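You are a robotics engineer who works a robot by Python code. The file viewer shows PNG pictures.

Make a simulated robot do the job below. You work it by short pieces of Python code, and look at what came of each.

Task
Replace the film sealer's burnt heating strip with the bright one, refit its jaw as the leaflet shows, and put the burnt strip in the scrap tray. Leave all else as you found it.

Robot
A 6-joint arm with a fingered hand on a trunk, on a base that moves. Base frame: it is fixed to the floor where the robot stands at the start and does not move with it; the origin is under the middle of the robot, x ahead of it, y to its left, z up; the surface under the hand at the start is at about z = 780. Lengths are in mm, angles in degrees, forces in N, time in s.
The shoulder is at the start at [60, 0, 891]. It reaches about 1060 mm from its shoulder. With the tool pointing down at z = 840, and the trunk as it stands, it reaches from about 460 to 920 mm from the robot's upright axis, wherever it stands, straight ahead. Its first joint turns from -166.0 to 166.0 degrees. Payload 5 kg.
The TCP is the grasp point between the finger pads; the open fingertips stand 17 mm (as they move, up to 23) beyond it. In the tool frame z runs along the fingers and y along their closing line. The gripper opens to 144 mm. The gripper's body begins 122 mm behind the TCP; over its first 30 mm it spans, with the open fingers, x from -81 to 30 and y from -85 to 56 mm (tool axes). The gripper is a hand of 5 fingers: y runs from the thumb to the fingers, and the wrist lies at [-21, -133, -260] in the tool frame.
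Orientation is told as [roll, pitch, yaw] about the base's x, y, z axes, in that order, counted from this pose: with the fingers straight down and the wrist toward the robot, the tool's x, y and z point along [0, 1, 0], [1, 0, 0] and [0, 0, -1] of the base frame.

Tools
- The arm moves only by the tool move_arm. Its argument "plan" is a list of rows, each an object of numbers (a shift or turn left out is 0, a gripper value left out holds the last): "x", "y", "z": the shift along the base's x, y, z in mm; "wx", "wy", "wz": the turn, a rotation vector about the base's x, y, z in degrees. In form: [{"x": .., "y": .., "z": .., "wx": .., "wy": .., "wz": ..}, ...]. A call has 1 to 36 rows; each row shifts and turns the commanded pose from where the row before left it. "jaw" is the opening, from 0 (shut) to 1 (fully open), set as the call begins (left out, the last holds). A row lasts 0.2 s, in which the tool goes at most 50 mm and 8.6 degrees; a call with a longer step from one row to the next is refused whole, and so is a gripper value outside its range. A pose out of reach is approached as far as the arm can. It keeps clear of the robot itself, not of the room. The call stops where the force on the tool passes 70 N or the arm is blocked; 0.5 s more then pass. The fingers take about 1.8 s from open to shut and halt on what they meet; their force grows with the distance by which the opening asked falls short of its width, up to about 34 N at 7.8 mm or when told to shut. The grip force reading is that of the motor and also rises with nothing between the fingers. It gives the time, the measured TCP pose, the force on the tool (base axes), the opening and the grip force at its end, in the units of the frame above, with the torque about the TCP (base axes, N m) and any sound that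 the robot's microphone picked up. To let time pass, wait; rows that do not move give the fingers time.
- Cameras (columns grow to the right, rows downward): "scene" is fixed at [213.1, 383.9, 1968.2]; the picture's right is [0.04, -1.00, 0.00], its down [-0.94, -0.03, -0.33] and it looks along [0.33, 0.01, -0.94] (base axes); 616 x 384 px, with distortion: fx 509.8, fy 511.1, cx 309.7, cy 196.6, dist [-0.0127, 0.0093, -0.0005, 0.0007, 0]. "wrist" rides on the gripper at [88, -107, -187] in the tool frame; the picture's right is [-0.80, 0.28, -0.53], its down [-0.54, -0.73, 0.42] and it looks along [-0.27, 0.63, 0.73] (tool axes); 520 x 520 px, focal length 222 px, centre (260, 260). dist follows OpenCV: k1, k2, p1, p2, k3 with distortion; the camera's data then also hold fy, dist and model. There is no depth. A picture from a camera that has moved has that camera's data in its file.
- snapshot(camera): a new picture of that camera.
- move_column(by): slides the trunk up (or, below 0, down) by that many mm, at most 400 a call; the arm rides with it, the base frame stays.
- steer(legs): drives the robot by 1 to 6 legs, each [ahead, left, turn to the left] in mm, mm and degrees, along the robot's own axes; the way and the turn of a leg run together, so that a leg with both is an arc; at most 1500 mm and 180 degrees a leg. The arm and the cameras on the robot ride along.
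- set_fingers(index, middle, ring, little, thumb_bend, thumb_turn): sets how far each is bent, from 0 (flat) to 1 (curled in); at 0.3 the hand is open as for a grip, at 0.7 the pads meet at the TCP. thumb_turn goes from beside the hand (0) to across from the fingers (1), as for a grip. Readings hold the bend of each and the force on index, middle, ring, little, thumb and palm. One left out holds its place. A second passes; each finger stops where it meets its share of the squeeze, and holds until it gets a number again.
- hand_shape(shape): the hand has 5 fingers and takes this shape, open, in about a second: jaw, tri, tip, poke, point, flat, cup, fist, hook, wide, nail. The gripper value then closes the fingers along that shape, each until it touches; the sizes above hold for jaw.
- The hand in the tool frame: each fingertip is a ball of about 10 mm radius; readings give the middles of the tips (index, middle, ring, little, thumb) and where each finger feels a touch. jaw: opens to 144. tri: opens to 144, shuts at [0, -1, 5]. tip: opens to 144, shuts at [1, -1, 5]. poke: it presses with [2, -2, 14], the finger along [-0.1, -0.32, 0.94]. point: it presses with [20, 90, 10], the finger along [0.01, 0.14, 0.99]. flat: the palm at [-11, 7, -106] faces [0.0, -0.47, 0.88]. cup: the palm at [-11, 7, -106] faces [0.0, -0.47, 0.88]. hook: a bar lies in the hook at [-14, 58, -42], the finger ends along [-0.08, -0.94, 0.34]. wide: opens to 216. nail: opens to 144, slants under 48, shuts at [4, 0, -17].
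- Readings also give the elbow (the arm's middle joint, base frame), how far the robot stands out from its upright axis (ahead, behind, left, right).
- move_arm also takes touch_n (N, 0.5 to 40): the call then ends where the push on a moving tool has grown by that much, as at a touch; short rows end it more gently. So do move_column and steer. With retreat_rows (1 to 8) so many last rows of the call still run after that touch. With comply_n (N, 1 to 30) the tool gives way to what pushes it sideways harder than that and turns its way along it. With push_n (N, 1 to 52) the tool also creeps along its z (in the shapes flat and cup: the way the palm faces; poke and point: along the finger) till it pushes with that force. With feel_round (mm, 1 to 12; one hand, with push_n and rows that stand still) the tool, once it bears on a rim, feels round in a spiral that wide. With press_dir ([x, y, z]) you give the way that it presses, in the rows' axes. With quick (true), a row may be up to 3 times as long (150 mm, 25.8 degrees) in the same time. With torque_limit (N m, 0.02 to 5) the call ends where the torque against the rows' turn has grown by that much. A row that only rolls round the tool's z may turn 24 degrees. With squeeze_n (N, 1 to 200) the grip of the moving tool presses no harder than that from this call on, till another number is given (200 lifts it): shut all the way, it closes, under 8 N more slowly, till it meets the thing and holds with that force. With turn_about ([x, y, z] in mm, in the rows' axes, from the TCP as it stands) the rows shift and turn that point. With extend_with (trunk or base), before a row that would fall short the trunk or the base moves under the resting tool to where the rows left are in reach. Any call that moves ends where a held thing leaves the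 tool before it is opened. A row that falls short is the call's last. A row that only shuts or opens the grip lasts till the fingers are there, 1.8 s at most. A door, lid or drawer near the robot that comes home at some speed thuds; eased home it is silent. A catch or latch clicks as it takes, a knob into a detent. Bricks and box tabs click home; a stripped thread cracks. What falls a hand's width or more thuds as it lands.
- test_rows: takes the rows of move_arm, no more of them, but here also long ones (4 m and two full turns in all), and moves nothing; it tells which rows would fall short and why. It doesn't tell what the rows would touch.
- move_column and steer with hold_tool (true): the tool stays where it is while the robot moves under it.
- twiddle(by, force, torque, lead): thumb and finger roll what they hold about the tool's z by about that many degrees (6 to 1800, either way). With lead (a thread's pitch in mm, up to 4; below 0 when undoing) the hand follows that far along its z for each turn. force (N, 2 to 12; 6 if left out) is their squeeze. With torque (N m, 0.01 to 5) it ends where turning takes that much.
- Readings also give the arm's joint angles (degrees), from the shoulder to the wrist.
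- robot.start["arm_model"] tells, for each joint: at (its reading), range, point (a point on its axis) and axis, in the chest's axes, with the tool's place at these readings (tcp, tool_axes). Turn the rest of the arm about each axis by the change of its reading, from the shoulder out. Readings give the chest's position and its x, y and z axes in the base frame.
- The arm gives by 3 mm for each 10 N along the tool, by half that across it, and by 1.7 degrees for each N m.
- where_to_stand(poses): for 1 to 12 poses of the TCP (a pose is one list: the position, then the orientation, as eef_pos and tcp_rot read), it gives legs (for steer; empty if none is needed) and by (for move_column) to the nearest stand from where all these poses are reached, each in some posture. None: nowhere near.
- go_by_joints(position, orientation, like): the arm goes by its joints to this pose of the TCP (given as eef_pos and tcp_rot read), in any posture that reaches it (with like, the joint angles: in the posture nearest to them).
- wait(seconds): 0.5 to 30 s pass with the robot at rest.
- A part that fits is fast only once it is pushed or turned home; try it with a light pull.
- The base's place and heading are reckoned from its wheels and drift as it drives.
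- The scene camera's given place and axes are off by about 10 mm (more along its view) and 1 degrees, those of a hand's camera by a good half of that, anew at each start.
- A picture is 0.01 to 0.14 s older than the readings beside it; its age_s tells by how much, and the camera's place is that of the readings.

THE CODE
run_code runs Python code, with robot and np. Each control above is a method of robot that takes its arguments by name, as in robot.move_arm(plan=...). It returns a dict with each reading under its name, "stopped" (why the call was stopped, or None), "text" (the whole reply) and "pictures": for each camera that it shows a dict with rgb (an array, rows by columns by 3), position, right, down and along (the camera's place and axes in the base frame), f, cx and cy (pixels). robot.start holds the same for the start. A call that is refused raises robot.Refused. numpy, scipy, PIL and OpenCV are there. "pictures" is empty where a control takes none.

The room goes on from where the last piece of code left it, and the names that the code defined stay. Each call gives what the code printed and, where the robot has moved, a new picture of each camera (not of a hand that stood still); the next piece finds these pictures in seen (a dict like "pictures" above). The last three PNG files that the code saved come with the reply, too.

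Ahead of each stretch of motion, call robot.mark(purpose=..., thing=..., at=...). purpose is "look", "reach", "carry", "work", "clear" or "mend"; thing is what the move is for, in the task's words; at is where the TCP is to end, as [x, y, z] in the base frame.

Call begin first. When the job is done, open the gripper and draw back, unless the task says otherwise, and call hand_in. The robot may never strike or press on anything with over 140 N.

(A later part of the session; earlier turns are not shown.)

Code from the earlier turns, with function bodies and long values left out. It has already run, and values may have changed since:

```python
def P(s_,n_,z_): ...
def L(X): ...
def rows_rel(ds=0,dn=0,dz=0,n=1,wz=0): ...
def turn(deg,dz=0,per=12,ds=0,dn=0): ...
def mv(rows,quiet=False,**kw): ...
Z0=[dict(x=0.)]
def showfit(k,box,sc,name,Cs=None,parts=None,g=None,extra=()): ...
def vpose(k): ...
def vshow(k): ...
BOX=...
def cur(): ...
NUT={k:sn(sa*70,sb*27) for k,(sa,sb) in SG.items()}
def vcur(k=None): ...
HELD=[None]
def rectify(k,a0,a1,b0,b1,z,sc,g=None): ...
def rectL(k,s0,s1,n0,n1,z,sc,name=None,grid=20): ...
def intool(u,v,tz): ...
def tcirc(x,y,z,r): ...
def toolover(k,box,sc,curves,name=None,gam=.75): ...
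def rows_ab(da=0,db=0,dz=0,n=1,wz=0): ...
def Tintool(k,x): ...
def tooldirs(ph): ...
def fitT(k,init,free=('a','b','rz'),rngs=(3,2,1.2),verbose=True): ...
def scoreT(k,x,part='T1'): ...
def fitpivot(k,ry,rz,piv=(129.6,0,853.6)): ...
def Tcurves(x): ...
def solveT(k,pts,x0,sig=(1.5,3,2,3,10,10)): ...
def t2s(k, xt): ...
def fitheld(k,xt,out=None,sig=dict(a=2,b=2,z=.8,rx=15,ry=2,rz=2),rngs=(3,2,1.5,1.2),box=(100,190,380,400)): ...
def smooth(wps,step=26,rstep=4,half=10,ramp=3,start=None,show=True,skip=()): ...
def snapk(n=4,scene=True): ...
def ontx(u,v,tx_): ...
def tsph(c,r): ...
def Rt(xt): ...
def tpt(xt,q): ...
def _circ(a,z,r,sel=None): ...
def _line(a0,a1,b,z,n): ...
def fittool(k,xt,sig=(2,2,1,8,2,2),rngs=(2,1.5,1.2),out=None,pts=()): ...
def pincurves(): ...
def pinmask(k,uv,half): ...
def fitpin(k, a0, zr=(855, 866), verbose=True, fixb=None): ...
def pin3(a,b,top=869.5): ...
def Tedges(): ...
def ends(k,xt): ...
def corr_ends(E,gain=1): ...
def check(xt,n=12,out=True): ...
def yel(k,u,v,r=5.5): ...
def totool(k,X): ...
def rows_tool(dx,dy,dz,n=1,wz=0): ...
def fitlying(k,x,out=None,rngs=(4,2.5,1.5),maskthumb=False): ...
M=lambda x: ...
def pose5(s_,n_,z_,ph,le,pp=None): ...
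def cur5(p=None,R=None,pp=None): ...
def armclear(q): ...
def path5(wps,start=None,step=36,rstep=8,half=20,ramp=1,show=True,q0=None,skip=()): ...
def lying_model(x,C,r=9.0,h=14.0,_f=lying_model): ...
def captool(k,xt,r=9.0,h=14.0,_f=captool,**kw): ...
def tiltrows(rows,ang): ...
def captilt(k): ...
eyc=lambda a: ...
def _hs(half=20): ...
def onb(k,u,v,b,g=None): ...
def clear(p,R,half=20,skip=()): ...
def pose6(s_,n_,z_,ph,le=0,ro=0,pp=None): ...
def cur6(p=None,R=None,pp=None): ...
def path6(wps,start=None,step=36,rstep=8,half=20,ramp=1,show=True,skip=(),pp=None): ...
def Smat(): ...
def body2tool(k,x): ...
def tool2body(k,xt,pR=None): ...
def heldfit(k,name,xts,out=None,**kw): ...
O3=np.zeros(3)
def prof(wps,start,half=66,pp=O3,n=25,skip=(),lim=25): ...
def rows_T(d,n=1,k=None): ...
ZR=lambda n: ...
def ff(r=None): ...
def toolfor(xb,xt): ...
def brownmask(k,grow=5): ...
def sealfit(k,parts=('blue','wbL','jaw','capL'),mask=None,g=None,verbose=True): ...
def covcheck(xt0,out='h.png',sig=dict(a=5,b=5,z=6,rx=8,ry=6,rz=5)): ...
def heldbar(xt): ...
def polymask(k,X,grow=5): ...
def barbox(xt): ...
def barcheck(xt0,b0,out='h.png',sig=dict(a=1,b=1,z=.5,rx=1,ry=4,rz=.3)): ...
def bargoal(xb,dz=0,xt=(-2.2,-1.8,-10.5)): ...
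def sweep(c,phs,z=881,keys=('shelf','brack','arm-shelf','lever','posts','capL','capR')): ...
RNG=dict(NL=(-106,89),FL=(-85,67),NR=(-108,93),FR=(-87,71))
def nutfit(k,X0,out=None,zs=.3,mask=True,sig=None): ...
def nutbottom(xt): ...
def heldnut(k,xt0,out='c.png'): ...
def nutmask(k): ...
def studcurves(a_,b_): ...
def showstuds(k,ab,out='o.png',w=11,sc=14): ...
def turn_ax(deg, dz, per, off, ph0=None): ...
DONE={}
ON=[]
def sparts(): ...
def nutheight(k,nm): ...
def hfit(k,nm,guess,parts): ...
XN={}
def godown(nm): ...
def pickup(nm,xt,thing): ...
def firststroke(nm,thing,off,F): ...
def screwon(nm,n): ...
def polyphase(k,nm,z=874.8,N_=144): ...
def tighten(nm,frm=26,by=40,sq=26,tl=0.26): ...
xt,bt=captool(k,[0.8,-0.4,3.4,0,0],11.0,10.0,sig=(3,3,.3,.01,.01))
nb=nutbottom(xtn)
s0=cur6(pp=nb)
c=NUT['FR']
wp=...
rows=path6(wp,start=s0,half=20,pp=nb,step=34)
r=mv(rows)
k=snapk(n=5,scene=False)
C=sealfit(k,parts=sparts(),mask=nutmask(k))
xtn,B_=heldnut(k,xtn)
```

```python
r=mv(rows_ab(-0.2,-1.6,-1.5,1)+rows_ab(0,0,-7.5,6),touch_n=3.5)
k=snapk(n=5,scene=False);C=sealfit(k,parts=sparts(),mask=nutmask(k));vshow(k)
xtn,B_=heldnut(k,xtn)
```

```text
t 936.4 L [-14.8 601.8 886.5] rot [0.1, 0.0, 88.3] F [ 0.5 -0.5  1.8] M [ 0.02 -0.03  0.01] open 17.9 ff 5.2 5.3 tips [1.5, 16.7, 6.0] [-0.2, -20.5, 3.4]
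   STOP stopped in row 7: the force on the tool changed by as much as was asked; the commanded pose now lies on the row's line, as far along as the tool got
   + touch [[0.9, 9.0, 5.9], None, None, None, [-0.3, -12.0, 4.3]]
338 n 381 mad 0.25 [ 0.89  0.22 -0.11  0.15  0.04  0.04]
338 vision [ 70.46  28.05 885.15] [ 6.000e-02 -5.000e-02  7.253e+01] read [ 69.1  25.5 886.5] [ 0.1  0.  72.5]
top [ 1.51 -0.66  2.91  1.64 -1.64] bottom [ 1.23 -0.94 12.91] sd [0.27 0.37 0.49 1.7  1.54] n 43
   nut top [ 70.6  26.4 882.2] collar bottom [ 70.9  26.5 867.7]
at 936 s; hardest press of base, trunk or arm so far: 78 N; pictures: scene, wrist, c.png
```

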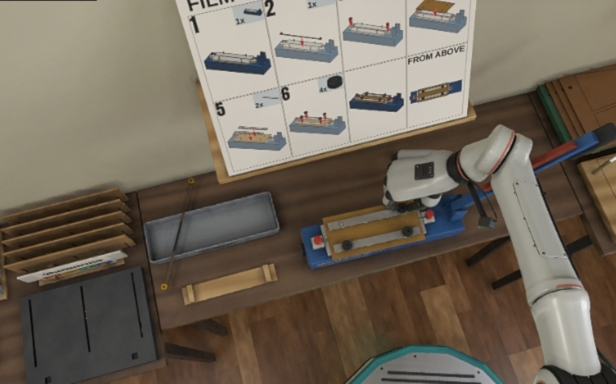

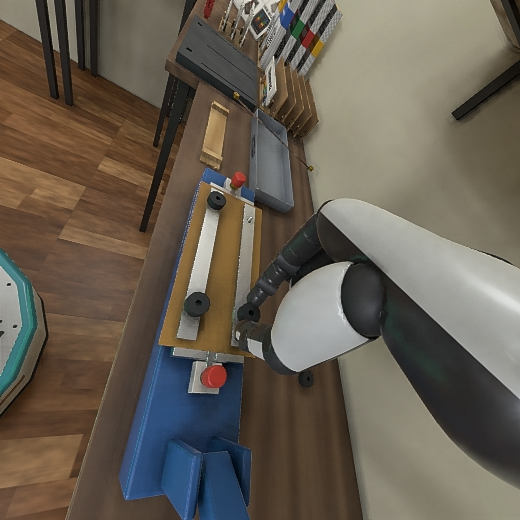

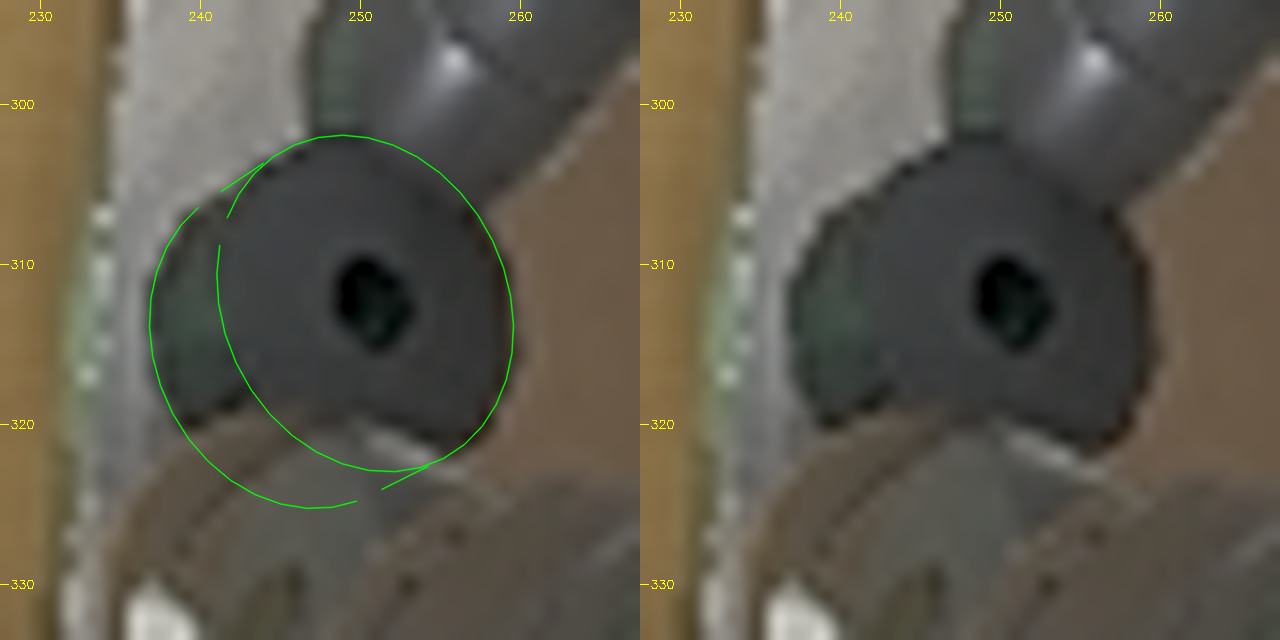

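```python
r=mv(rows_ab(-0.9,0.5,1.2,1)+rows_ab(0,0,-6,6),touch_n=4)
k=snapk(n=5,scene=False);C=sealfit(k,parts=sparts(),mask=nutmask(k));vshow(k)
xtn,B_=heldnut(k,xtn)
```

```text
t 938.1 L [-16.3 604.5 880.5] rot [0.1, 0.0, 88.3] F [1.6 1.8 0.4] M [0.05 0.02 0.05] open 16.6 ff 4.4 5.2 tips [1.5, 16.2, 6.2] [0.8, -21.9, 4.0]
   + touch [[1.5, 8.9, 6.6], None, None, None, [0.7, -12.6, 4.2]]
339 n 376 mad 0.26 [ 1.33 -0.2   0.62  0.05  0.1  -0.12]
339 vision [ 68.91  29.03 880.61] [ 0.11  0.16 72.43] read [ 67.6  28.1 880.5] [ 0.1  0.  72.5]
top [ 1.64 -1.4   2.8   1.12 -2.08] bottom [ 1.27 -1.59 12.79] sd [0.26 0.33 0.49 1.61 1.5 ] n 46
   nut top [ 69.8  27.  877.8] collar bottom [ 70.   27.2 863.3]
at 938 s; hardest press of base, trunk or arm so far: 78 N; pictures: scene, wrist, c.png
```

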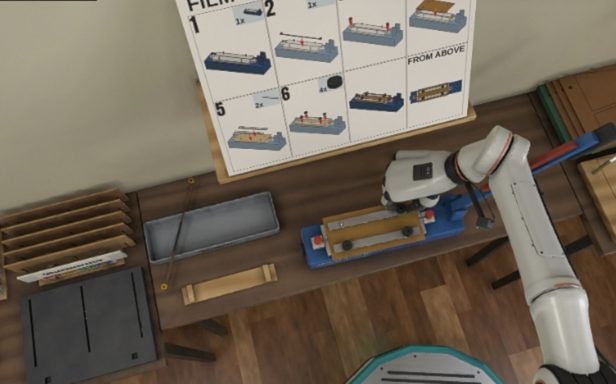

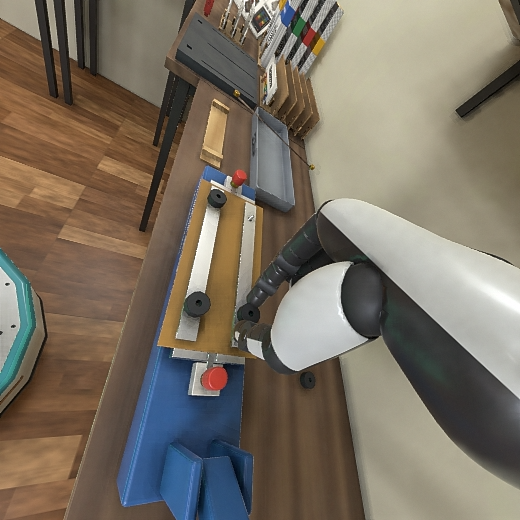

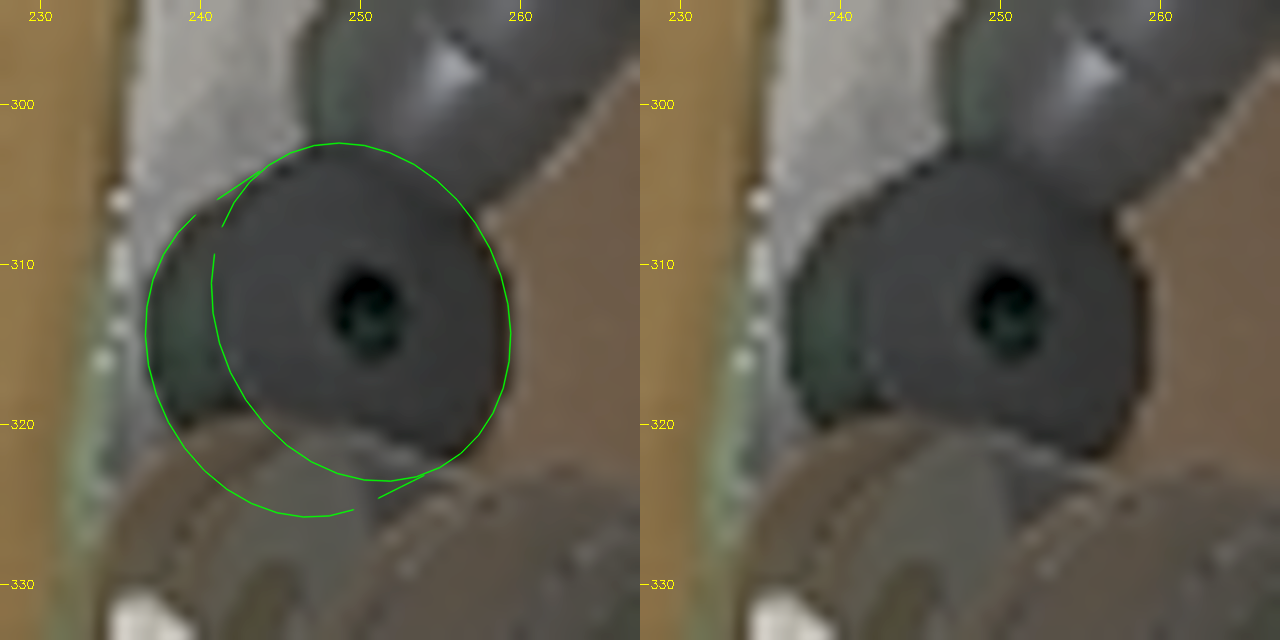

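```python
def firststroke(nm,thing,off,F,dz=0):
    robot.mark(purpose='work',thing=thing+', screw on',at=list(map(float,P(*NUT[nm],878))))
    lo,hi=RNG[nm];rows=turn_ax(lo-cur()[3],-0.8*(hi-lo)/360,16,off);d=P(F[0]*.3,F[1]*.3,0);rows[0]['x']+=float(d[0]);rows[0]['y']+=float(d[1]);rows[0]['z']+=dz
    ph0=cur()[3];r=mv(rows,jaw=0,squeeze_n=10,torque_limit=0.15);DONE[nm]=ph0-cur()[3];return not r['stopped']
def screwon(nm,n):
    lo,hi=RNG[nm];c=NUT[nm]
    for i in range(n):
        r=mv(Z0+turn(hi-cur()[3],0,23),jaw=0.22,quiet=True)
        if r['stopped']: return False
        k=snapk(n=3,scene=False);sealfit(k,parts=sparts(),mask=nutmask(k),verbose=False);h=nutheight(k,nm)
        rs=max(0,3.2-DONE[nm]/450);v=vcur()[:3]*.65+cur()[:3]*.35;e=np.r_[c,877.5+rs]-v
        if np.abs(e).max()>1.3:
            r=mv(rows_rel(*(e*.85)),quiet=True)
        else: e=e*0
        ph0=cur()[3]
        r=mv(Z0+turn(lo-ph0,-min(rs,0.8*(hi-lo)/360),16),jaw=0,squeeze_n=13,torque_limit=0.11,quiet=True);DONE[nm]+=ph0-cur()[3]
        print(i,'t',r['t'],'seen',h,'exp',round(rs,2),'corr',e.round(1),'done',round(DONE[nm]),'ph',round(cur()[3]),'F',L(r['wrist_force']).round(1),'Mz',r['moment'][2],'open',r['opening'],'ff',r['finger forces'][0],r['finger forces'][4],r.get('heard',''))
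        if r['stopped'] or r['opening']<12 or r['moment'][2]>0.11 or r.get('heard') or abs(r['wrist_force'][2])>7: return False
    return True
if firststroke('FR','third black nut',(1.2,-1.3),(1.6,1.8),-0.8): screwon('FR',5)
```

```text
t 940.9 L [-13.9 600.9 880.1] rot [0.3, -0.1, -69.1] F [ 1.2 -1.6  1.5] M [-0.01 -0.07  0.01] open 15.8 ff 10.0 8.8 tips [1.9, 17.2, 6.1] [1.0, -20.0, 4.0]
   + touch [[0.5, 9.3, 6.9], None, None, None, [0.6, -10.4, 4.2]]
0 t 949.3 seen 3.16 exp 2.85 corr [-1.7  0.6  1. ] done 315 ph -87 F [ 3.5 -0.6 -0.1] Mz 0.02 open 14.4 ff 13.3 10.2 
1 t 957.0 seen 2.24 exp 2.5 corr [-0. -0.  0.] done 474 ph -88 F [ 2.4 -0.2 -0.6] Mz 0.01 open 16.6 ff 12.5 10.3 
2 t 964.7 seen 2.12 exp 2.15 corr [-0.  0. -0.] done 632 ph -87 F [-1.5 -2.2  1.3] Mz 0.01 open 18.4 ff 11.7 12.0 
3 t 972.3 seen 1.98 exp 1.79 corr [ 0. -0.  0.] done 791 ph -87 F [ 1.6 -1.8 -0.1] Mz 0.04 open 17.4 ff 11.4 10.3 
4 t 979.8 seen 1.39 exp 1.44 corr [ 0. -0. -0.] done 949 ph -87 F [ 3.8 -0.5  1.4] Mz 0.0 open 15.0 ff 15.1 11.2
at 980 s; hardest press of base, trunk or arm so far: 78 N; pictures: scene, wrist
```

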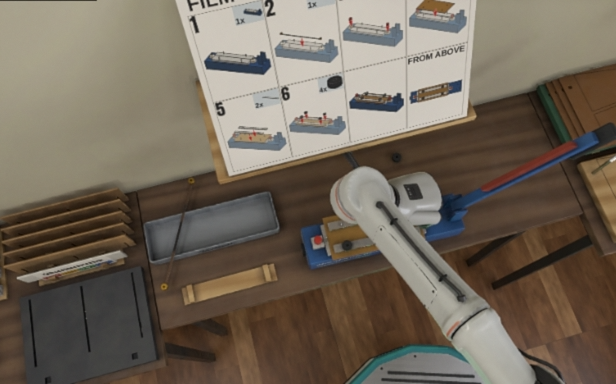

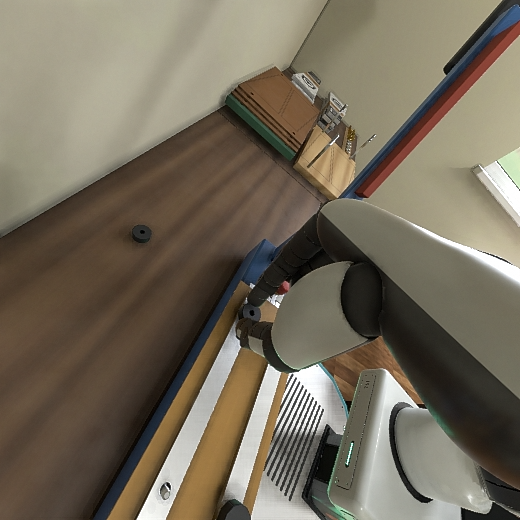

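```python
screwon('FR',5)
```

```text
0 t 987.6 seen 1.13 exp 1.09 corr [-0. -0. -0.] done 1108 ph -87 F [2.4 0.2 2.3] Mz 0.01 open 15.9 ff 13.4 10.8 
1 t 995.8 seen 1.02 exp 0.74 corr [ 0.1 -0.6 -2.1] done 1266 ph -87 F [ 3.1 -0.4  2.3] Mz 0.01 open 16.1 ff 13.6 10.8 
2 t 1003.7 seen 0.58 exp 0.39 corr [-0.  0. -0.] done 1425 ph -87 F [2.2 1.3 1.5] Mz 0.04 open 16.2 ff 13.5 11.5 
t 1012.4 L [-16.1 603.7 877.6] rot [0.6, 0.0, -68.1] F [ 3.2 -0.1  0.3] M [ 0.04 -0.01  0.23] open 16.8 ff 15.5 12.9 tips [1.3, 17.8, 5.8] [-1.9, -19.6, 4.4]
   STOP stopped in row 11: the torque grew by the amount asked; the commanded pose is now the measured one
   + touch [[-1.1, 11.0, 6.2], None, None, None, [0.2, -10.3, 3.5]]
3 t 1012.4 seen 0.25 exp 0.03 corr [-1.1  2.5 -1. ] done 1582 ph -86 F [ 3.2 -0.1  0.3] Mz 0.23 open 16.8 ff 15.5 12.9
at 1012 s; hardest press of base, trunk or arm so far: 78 N; pictures: scene, wrist
```

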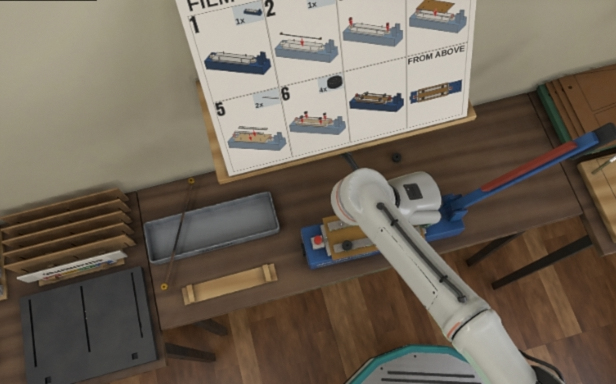

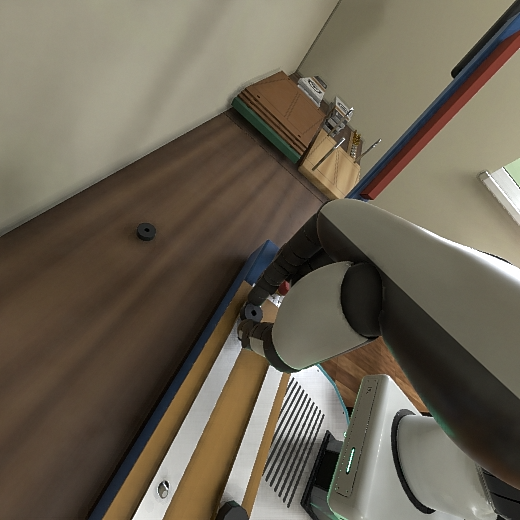

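```python
def tighten(nm,frm=-20,by=45,sq=16,tl=0.2,z=877.0,jaw=0.21):
    c=NUT[nm]
    r=mv(Z0+turn(frm-cur()[3],0,23),jaw=jaw,quiet=True)
    k=snapk(n=10,scene=False);sealfit(k,parts=sparts(),mask=nutmask(k),verbose=False);vshow(k);polyphase(k,nm)
    e=np.r_[c,z]-(vcur()[:3]*.65+cur()[:3]*.35)
    if np.abs(e).max()>1.2: r=mv(rows_rel(*(e*.85)),quiet=True);print('corr',e.round(1))
    ph0=cur()[3];r=mv(Z0+turn(-by,0,6),jaw=0,squeeze_n=sq,torque_limit=tl);print('turned',round(ph0-cur()[3],1))
    k=snapk(n=10,scene=False);sealfit(k,parts=sparts(),mask=nutmask(k),verbose=False);polyphase(k,nm)
robot.mark(purpose='work',thing='third black nut, tighten',at=list(map(float,P(*NUT['FR'],877))))
tighten('FR',frm=-22)
```

```text
349 vision [ 68.55  29.18 878.79] [  0.59   0.2  -20.08] read [ 69.5  28.4 879.1] [  0.4   0.1 -20.2]
349 FR n 106 amp 0.035 phase 20.9 res 0.064
corr [ 1.  -1.9 -1.9]
t 1018.1 L [-14.4 603.4 876.3] rot [1.1, -0.1, -32.9] F [-0.   2.   0.1] M [-0.01  0.    0.24] open 16.2 ff 18.5 17.1 tips [1.3, 17.5, 6.1] [-5.1, -20.4, 3.7]
   STOP stopped in row 7: the torque grew by the amount asked; the commanded pose is now the measured one
   + touch [[-1.2, 11.0, 4.9], None, None, None, [-2.4, -11.3, 4.5]]
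turned 28.4
350 FR n 74 amp 0.031 phase 11.6 res 0.092
at 1018 s; hardest press of base, trunk or arm so far: 78 N; pictures: scene, wrist
```

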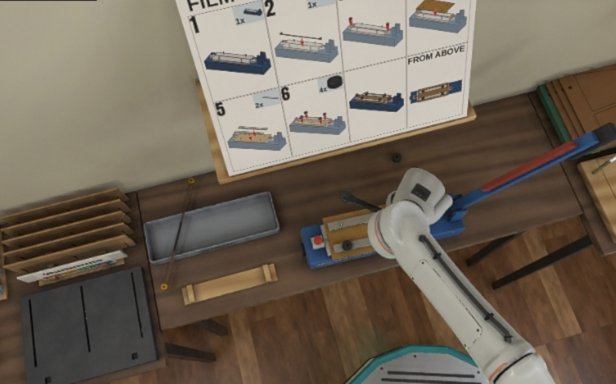

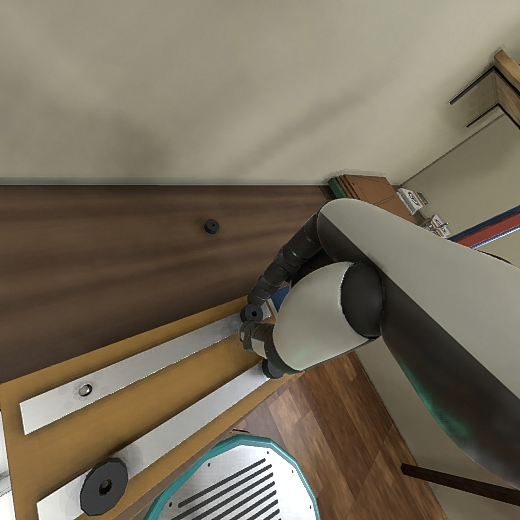

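```python
robot.mark(purpose='clear',thing='third black nut',at=list(map(float,P(*NUT['FR'],898))))
r=mv(Z0,jaw=0.22);HELD[0]=None;ON.append('FR')
BOX['nFR']=(NUT['FR'][0]-11,NUT['FR'][0]+11,NUT['FR'][1]-11,NUT['FR'][1]+11,860,875.1)
k=snapk(n=6,scene=False);sealfit(k,parts=sparts(),verbose=False);vshow(k);polyphase(k,'FR');polyphase(k,'NL');print('height',hfit(k,'FR',0,sparts()))
_,XN['FL']=nutfit(k,XN['FL'],mask=False)
s0=cur6(*vpose(k),pp=O3);ln=L(XN['FL']);BOX.pop('pFL',None)
wp=[(s0[0],s0[1]+1,898,-49,0,0),(0,645,900,-42,0,0),(20,695,868,-33,0,0),(34,734,834,-30,0,0),(ln[0],ln[1]-1,817,-30,0,0)]
prof(wp,s0,half=26,n=14)
```

```text
t 1019.6 L [-14.5 602.9 876.7] rot [1.1, 0.0, -33.2] F [ 0.3  0.8 -0.4] M [-0.01 -0.02 -0.01] open 31.5 ff 0.0 0.1 tips [0.0, 25.9, 5.5] [-0.2, -27.3, 5.1]
351 vision [ 69.45  28.05 877.16] [  1.16   0.15 -48.99] read [ 69.4  26.5 876.7] [  1.1   0.  -49. ]
351 FR n 109 amp 0.055 phase 8.7 res 0.054
351 NL n 130 amp 0.143 phase 10.2 res 0.059
height 0.53
top [ 8.1560e+01  1.4026e+02  8.4390e+01 -1.3000e-01 -1.1100e+00] bottom [ 81.37 140.28  94.39] sd [0.19 0.36 0.3  0.01 0.01] n 63
   nut top [ 41.2 757.7 794.6] sealer [120.4 183.  794.6]
[-14, 605, 878, -51, -1, 0] {'base': 20, 'jaw': 5, 'studs': -7, 'sheet': 5, 'barF': 1, 'barN': 15, 'nNR': 16, 'nFR': -2} 107
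[-14, 605, 896, -49, 0, 0] {'jaw': 24, 'studs': 12, 'sheet': 23, 'barF': 19, 'nNR': 21, 'nFR': 7} 105
[-12, 611, 899, -47, 0, 0] {'studs': 14, 'barF': 22, 'nFR': 8} 104
[-6, 629, 900, -44, 0, 0] {'studs': 15, 'barF': 23, 'nFR': 8} 102
[1, 646, 900, -42, 0, 0] {'studs': 20, 'barF': 24, 'nFR': 12} 100
[6, 660, 896, -39, 0, 0] {'studs': 25, 'sheet': 24, 'nFR': 18} 99
[11, 673, 887, -37, 0, 0] {'sheet': 21} 98
[16, 685, 876, -34, 0, 0] {'sheet': 23} 97
[21, 697, 866, -33, 0, 0] {} 96
[25, 709, 856, -32, 0, 0] {'arm-shelf': 24} 95
[29, 720, 846, -31, 0, 0] {'arm-shelf': 23} 94
[33, 732, 836, -30, 0, 0] {} 93
[37, 744, 826, -30, 0, 0] {} 91
[41, 757, 817, -30, 0, 0] {'wall': 25, 'table': 20} 89
at 1020 s; hardest press of base, trunk or arm so far: 78 N; pictures: scene, wrist
```

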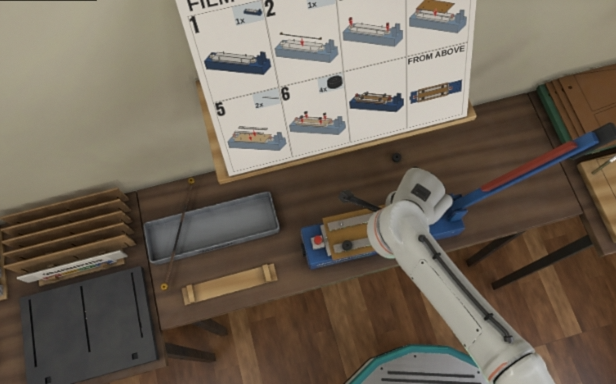

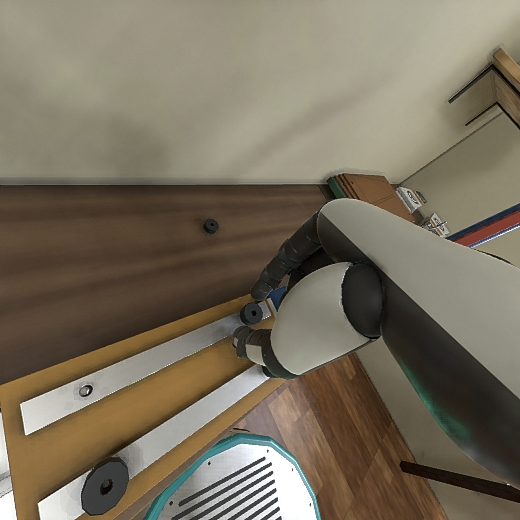

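```python
robot.mark(purpose='reach',thing='fourth black nut',at=list(map(float,P(ln[0],ln[1]-1,798))))
rows=path6(wp,start=s0,half=26,pp=O3,step=36,skip=('studs','barF','nFR'))
r=mv(rows)
def godown(nm):
    k=snapk(n=5,scene=False);xt,X=nutfit(k,XN[nm])
    d=np.r_[xt[0]-0.8,xt[1]+0.4]
    if np.abs(d).max()>6: return None
    r=mv(rows_T((d[0],d[1],xt[2]-7.5),2)+rows_T((0,0,8),5),touch_n=2.5)
    k=snapk(n=5,scene=False);xt,bt=captool(k,[0.8,-0.4,3.4,0,0],11.0,10.0,sig=(3,3,.3,.01,.01),out='c.png');return xt
if not r['stopped']: xt=godown('FL')
```

```text
7 rows; clearance {'shelf': 27, 'wall': 25, 'base': 20, 'jaw': 5, 'table': 20, 'sheet': 5, 'barN': 15, 'nNR': 16, 'arm-shelf': 23} q [-20.  24.   0.  89. -43.  46.  40.]
t 1021.5 L [ 41.7 755.8 814.4] rot [-0.1, 0.2, -12.1] F [ 0.1  0.4 -0.4] M [0.06 0.   0.01] open 32.0 ff 0.0 0.0 tips [-0.4, 26.6, 6.1] [-0.2, -27.3, 5.1]
top [ 1.67 -1.43 18.9  -0.23  0.05] bottom [ 1.68 -1.39 28.9 ] sd [0.2  0.24 0.3  0.01 0.01] n 50
   nut top [ 39.6 756.2 794.6] sealer [118.9 181.4 794.6]
t 1023.6 L [ 40.1 754.8 797.1] rot [0.1, 0.0, -12.3] F [-0.8  0.2  0.7] M [-0.04  0.    0.01] open 31.5 ff 0.4 0.6 tips [-0.3, 25.9, 6.1] [-0.3, -26.4, 4.2]
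   STOP stopped in row 7: the force on the tool changed by as much as was asked; the commanded pose now lies on the row's line, as far along as the tool got
   + touch [[4.7, 29.4, 17.6], None, None, None, [5.1, -32.7, 17.9]]
top [-0.02  1.03  3.36 -0.   -0.  ] bottom [-0.02  1.03 13.36] sd [0.21 0.22 0.3  0.01 0.01] n 63
at 1024 s; hardest press of base, trunk or arm so far: 78 N; pictures: scene, wrist, c.png
```

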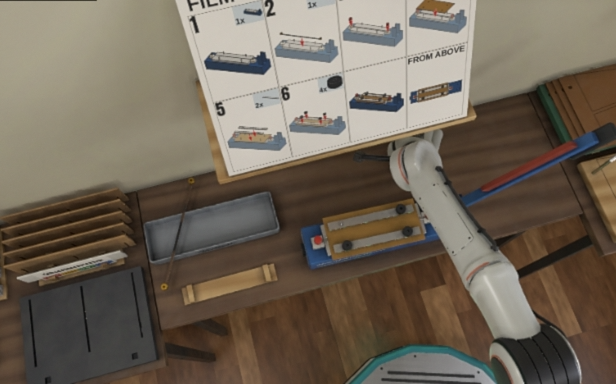

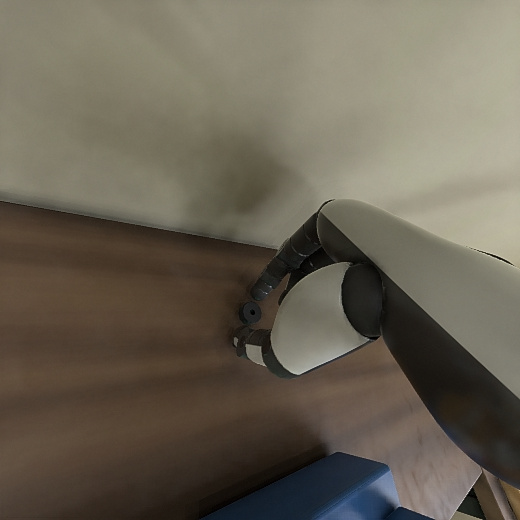

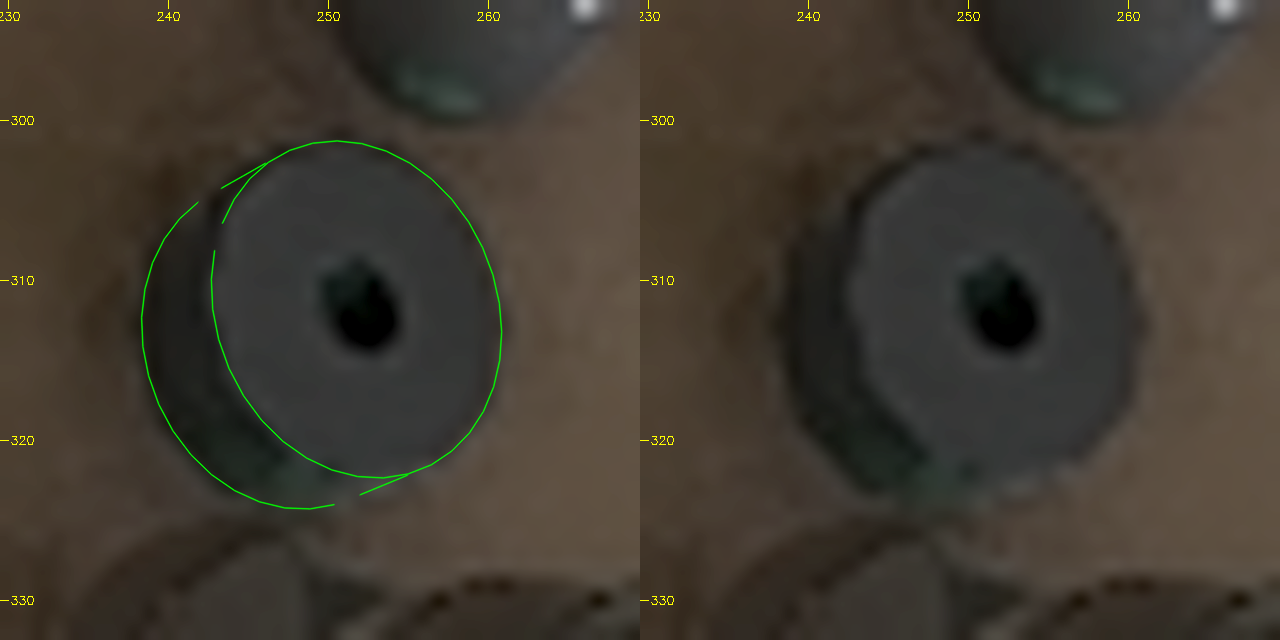

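```python
xtn=pickup('FL',xt,'fourth black nut')
nb=nutbottom(xtn);s0=cur6(pp=nb);c=NUT['FL']
wp=[(s0[0]-16,s0[1]-16,812,-25,0,0),(-25,704,848,-8,0,0),(-85,660,878,22,0,0),(-138,619,884,51,0,0),(c[0],c[1],872,RNG['FL'][1],0,0)]
prof(wp,s0,half=20,pp=nb,n=14)
rows=path6(wp,start=s0,half=20,pp=nb,step=34)
```

```text
t 1025.3 L [ 42.6 756.7 798.4] rot [0.1, -0.1, -12.3] F [-0.2 -0.1  2.3] M [-0.01  0.03 -0.02] open 13.3 ff 7.8 7.6 tips [0.9, 18.7, 6.2] [0.2, -19.5, 4.7]
   + touch [[0.4, 11.2, 7.6], None, None, None, [1.4, -12.1, 6.3]]
t 1026.1 L [ 40.1 756.4 805.3] rot [0.0, 0.0, -12.3] F [ 0.2 -0.6  0.3] M [ 0.01 -0.01  0.  ] open 12.8 ff 6.6 6.6 tips [0.9, 18.7, 6.2] [0.2, -19.5, 4.7]
   + touch [[-0.9, 11.8, 6.1], None, None, None, [-0.2, -9.6, 5.3]]
top [0.71 1.33 3.13 0.83 0.16] bottom [ 0.73  1.18 13.13] sd [0.27 0.35 0.49 2.02 1.68] n 47
[40, 758, 788, -30, 0, 0] {'table': 6} 90
[23, 741, 813, -25, 0, 0] {} 92
[1, 724, 831, -18, 0, 0] {} 95
[-21, 707, 846, -9, 0, 0] {} 98
[-39, 694, 856, -2, 0, 0] {} 99
[-55, 682, 866, 6, 0, 0] {'sheet': 25} 100
[-69, 672, 873, 13, 0, 0] {'sheet': 24} 100
[-83, 661, 878, 21, 0, 0] {'sheet': 24} 100
[-98, 650, 880, 29, 0, 0] {'studs': 21, 'barF': 23} 100
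[-114, 638, 882, 36, 0, 0] {'studs': 17, 'sheet': 25, 'barF': 23} 99
[-128, 627, 884, 44, 0, 0] {'studs': 17, 'barF': 22} 99
[-139, 618, 884, 52, 0, 0] {'studs': 15, 'barF': 21} 97
[-147, 612, 880, 59, 0, 0] {'jaw': 23, 'studs': 10, 'sheet': 22, 'barF': 17} 96
[-154, 608, 872, 67, 0, 0] {'shelf': 22, 'jaw': 15, 'studs': 2, 'sheet': 14, 'barF': 9, 'arm-shelf': 17} 94
14 rows; clearance {'shelf': 22, 'base': 30, 'jaw': 15, 'studs': 2, 'table': 6, 'sheet': 14, 'barF': 9, 'nNL': 26, 'arm-shelf': 17} q [-22.  12.   0.  94.  18.  71. -98.]
at 1026 s; hardest press of base, trunk or arm so far: 78 N; pictures: scene, wrist, c.png
```

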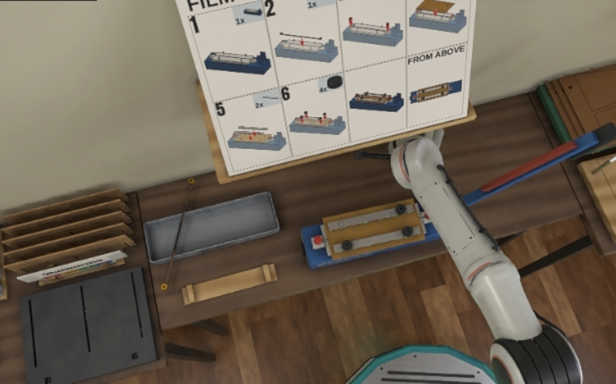

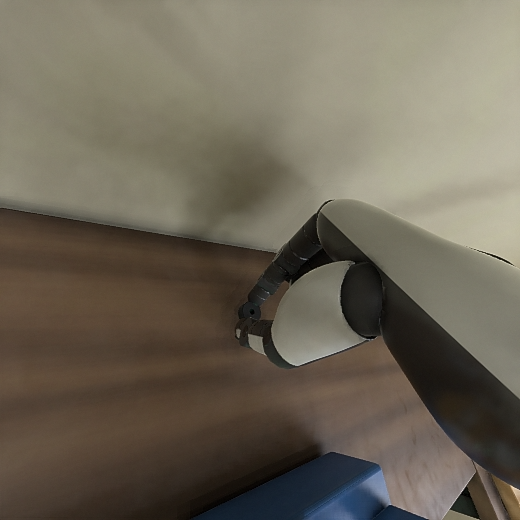

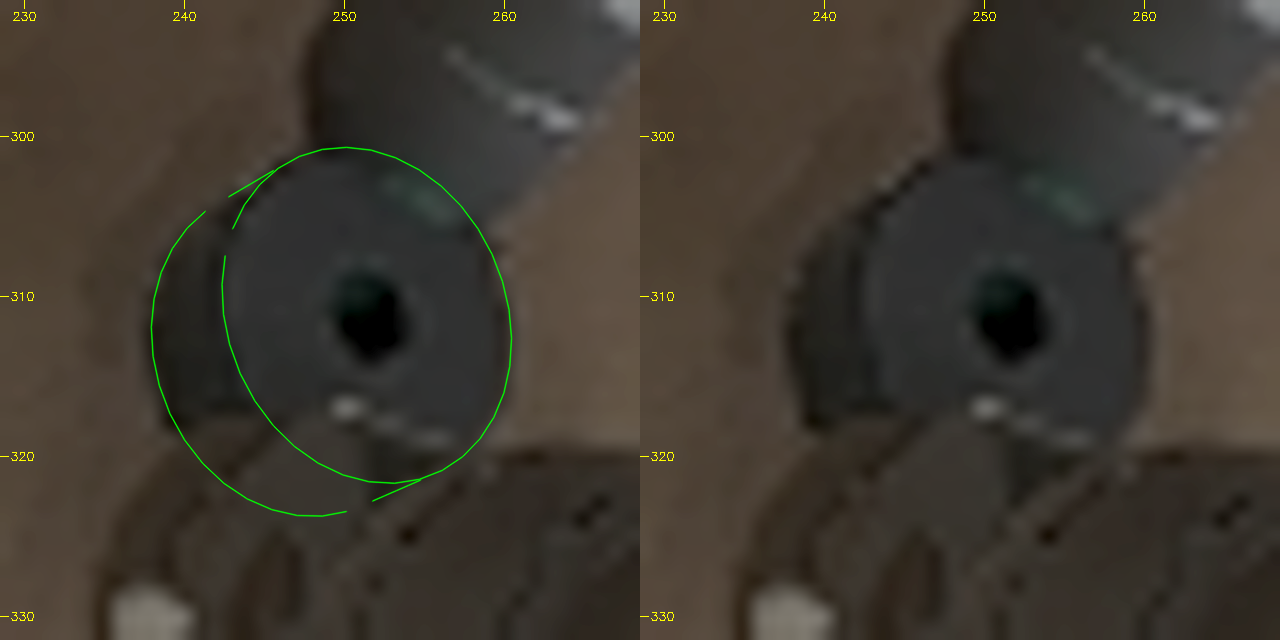

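```python
r=mv(rows)
k=snapk(n=5,scene=False);C=sealfit(k,parts=sparts(),mask=nutmask(k));vshow(k);showfit(k,(130,200,400,520),3,'f.png',C)
xtn,B_=heldnut(k,xtn)
showstuds(k,[(-70,27)])
```

```text
t 1029.4 L [-150.5  607.8  890.8] rot [0.2, -0.2, 84.7] F [-0.7  1.  -1. ] M [-0.02 -0.    0.03] open 12.8 ff 6.5 6.5 tips [0.9, 18.7, 6.2] [0.2, -19.5, 4.7]
   + touch [[0.1, 11.2, 5.7], None, None, None, [-0.4, -10.0, 4.4]]
355 n 311 mad 0.32 [ 0.14 -1.48 -0.64  0.08  0.02  0.05]
355 vision [-67.55  29.62 891.27] [ 6.000e-02 -1.300e-01  6.909e+01] read [-66.7  27.3 890.8] [ 0.2 -0.2 68.9]
top [ 1.18  1.14  3.05  0.99 -0.99] bottom [ 1.    0.97 13.05] sd [0.27 0.33 0.48 1.56 1.56] n 46
   nut top [-69.   28.9 888.2] collar bottom [-68.9  29.  873.7]
at 1029 s; hardest press of base, trunk or arm so far: 78 N; pictures: scene, wrist, f.png, c.png, o.png
```

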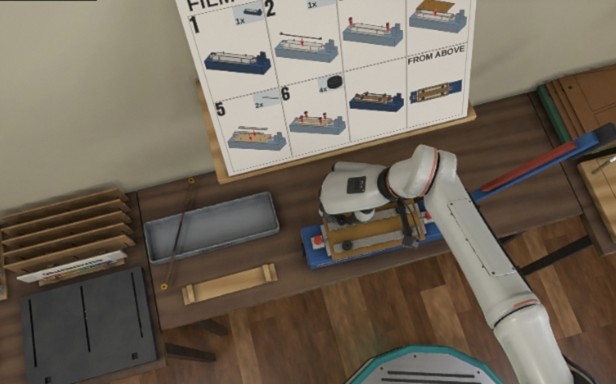

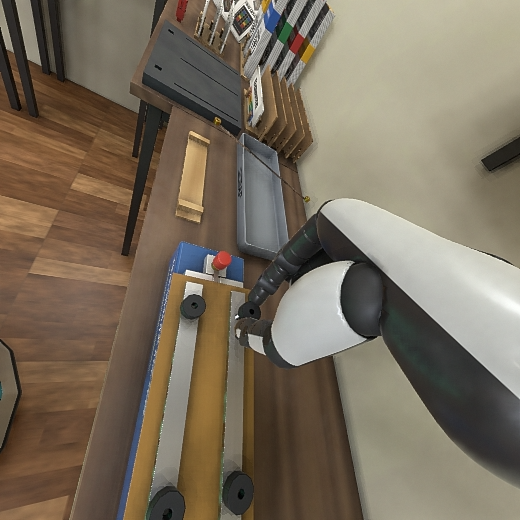

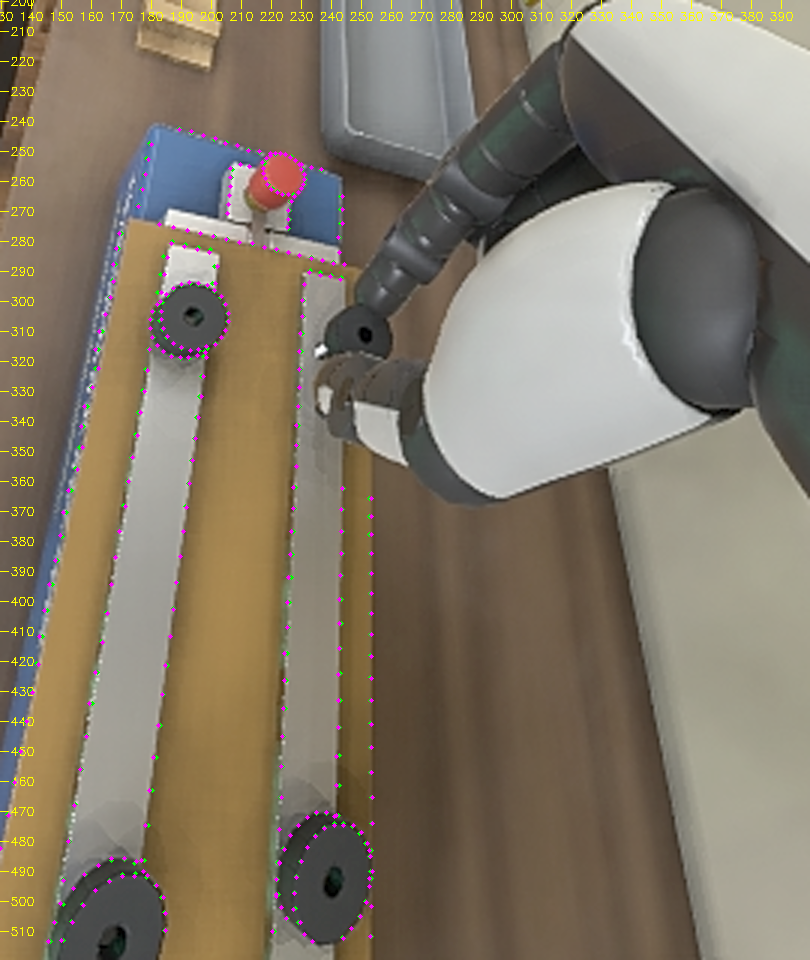

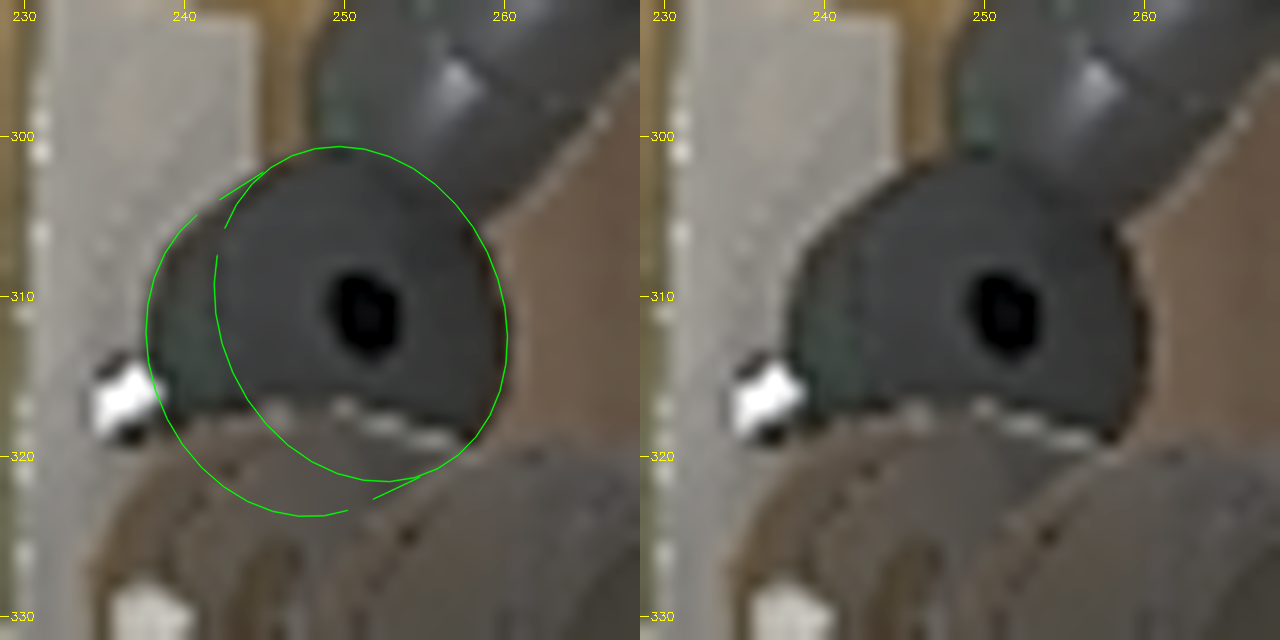

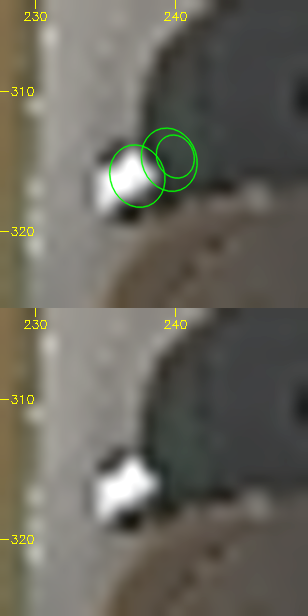

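```python
r=mv(rows_ab(-1.4,-1.9,-4.3,2))
k=snapk(n=5,scene=False);C=sealfit(k,parts=sparts(),mask=nutmask(k));vshow(k)
xtn,B_=heldnut(k,xtn)
e=np.array([-70.4,27.1])-B_[:2];print(e)
if np.abs(e).max()<2.5:
    e=np.where(np.abs(e)>.35,e*.9,0)
    r=mv(rows_ab(e[0],e[1],-.5,1)+rows_ab(0,0,863.0-B_[2],6),touch_n=4)
    k=snapk(n=5,scene=False);C=sealfit(k,parts=sparts(),mask=nutmask(k));vshow(k)
    xtn,B_=heldnut(k,xtn)
```

```text
t 1030.2 L [-152.   606.1  886.8] rot [0.3, 0.0, 84.6] F [-0.7  1.   0. ] M [0.01 0.02 0.03] open 12.8 ff 6.4 6.4 tips [0.9, 18.7, 6.2] [0.2, -19.5, 4.7]
   + touch [[-0.3, 11.4, 6.2], None, None, None, [0.0, -9.6, 4.5]]
356 n 294 mad 0.3 [ 0.37 -1.11 -0.44  0.07  0.03  0.05]
356 vision [-68.99  27.12 887.02] [ 0.21 -0.15 69.03] read [-68.1  25.6 886.8] [ 0.3  0.  68.8]
top [ 1.23  1.11  2.96  1.07 -1.53] bottom [ 0.96  0.92 12.96] sd [0.26 0.32 0.48 1.48 1.46] n 47
   nut top [-70.5  26.4 884.1] collar bottom [-70.3  26.5 869.6]
[-0.07292421  0.64264078]
t 1031.9 L [-152.3  604.9  880.6] rot [0.1, -0.3, 84.6] F [-1.   2.3  2.4] M [0.02 0.03 0.04] open 15.0 ff 7.9 5.7 tips [0.9, 18.7, 6.2] [-0.1, -18.3, 4.5]
   + touch [[0.2, 11.7, 6.0], None, None, None, [0.4, -8.7, 4.0]]
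357 n 287 mad 0.28 [-0.27 -0.19  0.45  0.08  0.01  0.05]
357 vision [-68.74  26.96 880.19] [ 0.16 -0.23 68.95] read [-68.3  24.4 880.6] [ 0.1 -0.3 68.8]
top [ 0.4   2.2   2.84  1.18 -1.55] bottom [ 0.13  2.   12.84] sd [0.27 0.35 0.49 1.64 1.51] n 46
   nut top [-70.9  27.4 877.4] collar bottom [-70.8  27.5 862.9]
at 1032 s; hardest press of base, trunk or arm so far: 78 N; pictures: scene, wrist, c.png
```

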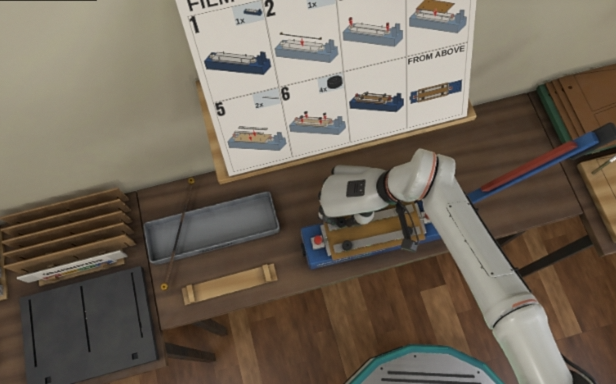

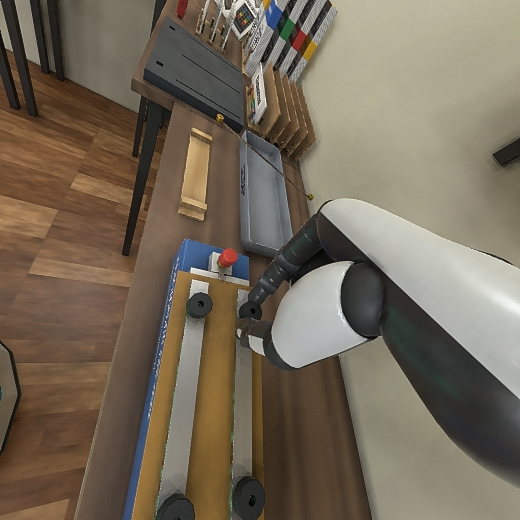

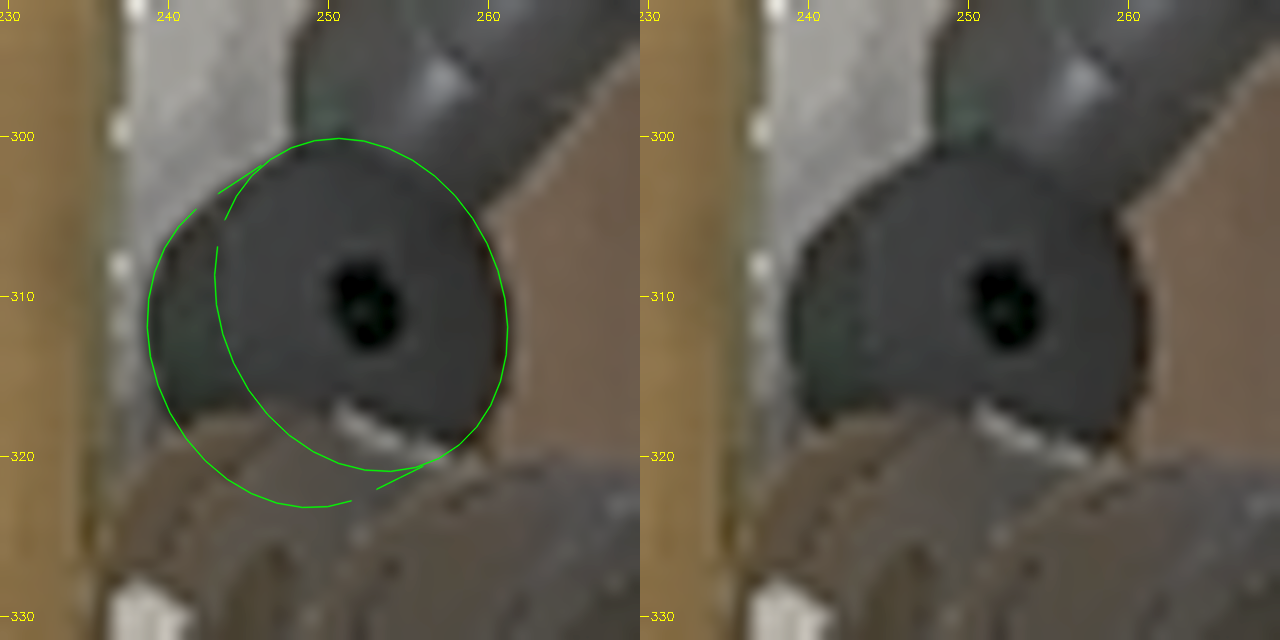

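```python
import inspect
print(RNG, DONE, ON)
print(cur())
```

```text
{'NL': (-106, 89), 'FL': (-85, 67), 'NR': (-108, 93), 'FR': (-87, 71)} {'NL': np.float64(1562.3), 'NR': np.float64(1778.1000000000001), 'FR': np.float64(1581.5)} ['NL', 'NR', 'FR']
[-152.25596447  604.87993956  880.6          66.85120098]
at 1032 s; hardest press of base, trunk or arm so far: 78 N; pictures: none, as the robot has not moved
```

```python
if firststroke('FL','fourth black nut',(0.5,1.8),(-1,2.3)):
    ok=screwon('FL',4); print(ok)
print(DONE)
```

```text
t 1034.6 L [-155.6  606.9  880. ] rot [0.5, -0.5, -66.9] F [ 1.9 -3.7  3.7] M [-0.04 -0.06 -0.02] open 13.8 ff 10.8 9.2 tips [0.9, 18.7, 6.2] [-1.1, -18.2, 3.8]
   + touch [[-0.7, 12.4, 5.6], None, None, None, [-0.2, -9.0, 4.3]]
0 t 1043.7 seen 3.11 exp 2.86 corr [2.4 0.  1.8] done 304 ph -85 F [-0.1 -1.9 -0.2] Mz -0.02 open 14.4 ff 11.5 11.9 
1 t 1051.4 seen 2.66 exp 2.53 corr [-0.  0. -0.] done 455 ph -85 F [ 1.1 -0.8 -0.6] Mz 0.03 open 16.8 ff 12.8 10.7 
2 t 1058.9 seen 2.44 exp 2.19 corr [ 0. -0. -0.] done 608 ph -86 F [ 4.5 -2.   0. ] Mz 0.0 open 16.6 ff 14.2 10.6 
3 t 1067.5 seen 2.21 exp 1.85 corr [-0. -0. -0.] done 761 ph -85 F [-0.  -3.4  1. ] Mz 0.02 open 14.1 ff 12.6 12.5 
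True
{'NL': np.float64(1562.3), 'NR': np.float64(1778.1000000000001), 'FR': np.float64(1581.5), 'FL': np.float64(760.7)}
at 1067 s; hardest press of base, trunk or arm so far: 78 N; pictures: scene, wrist
```

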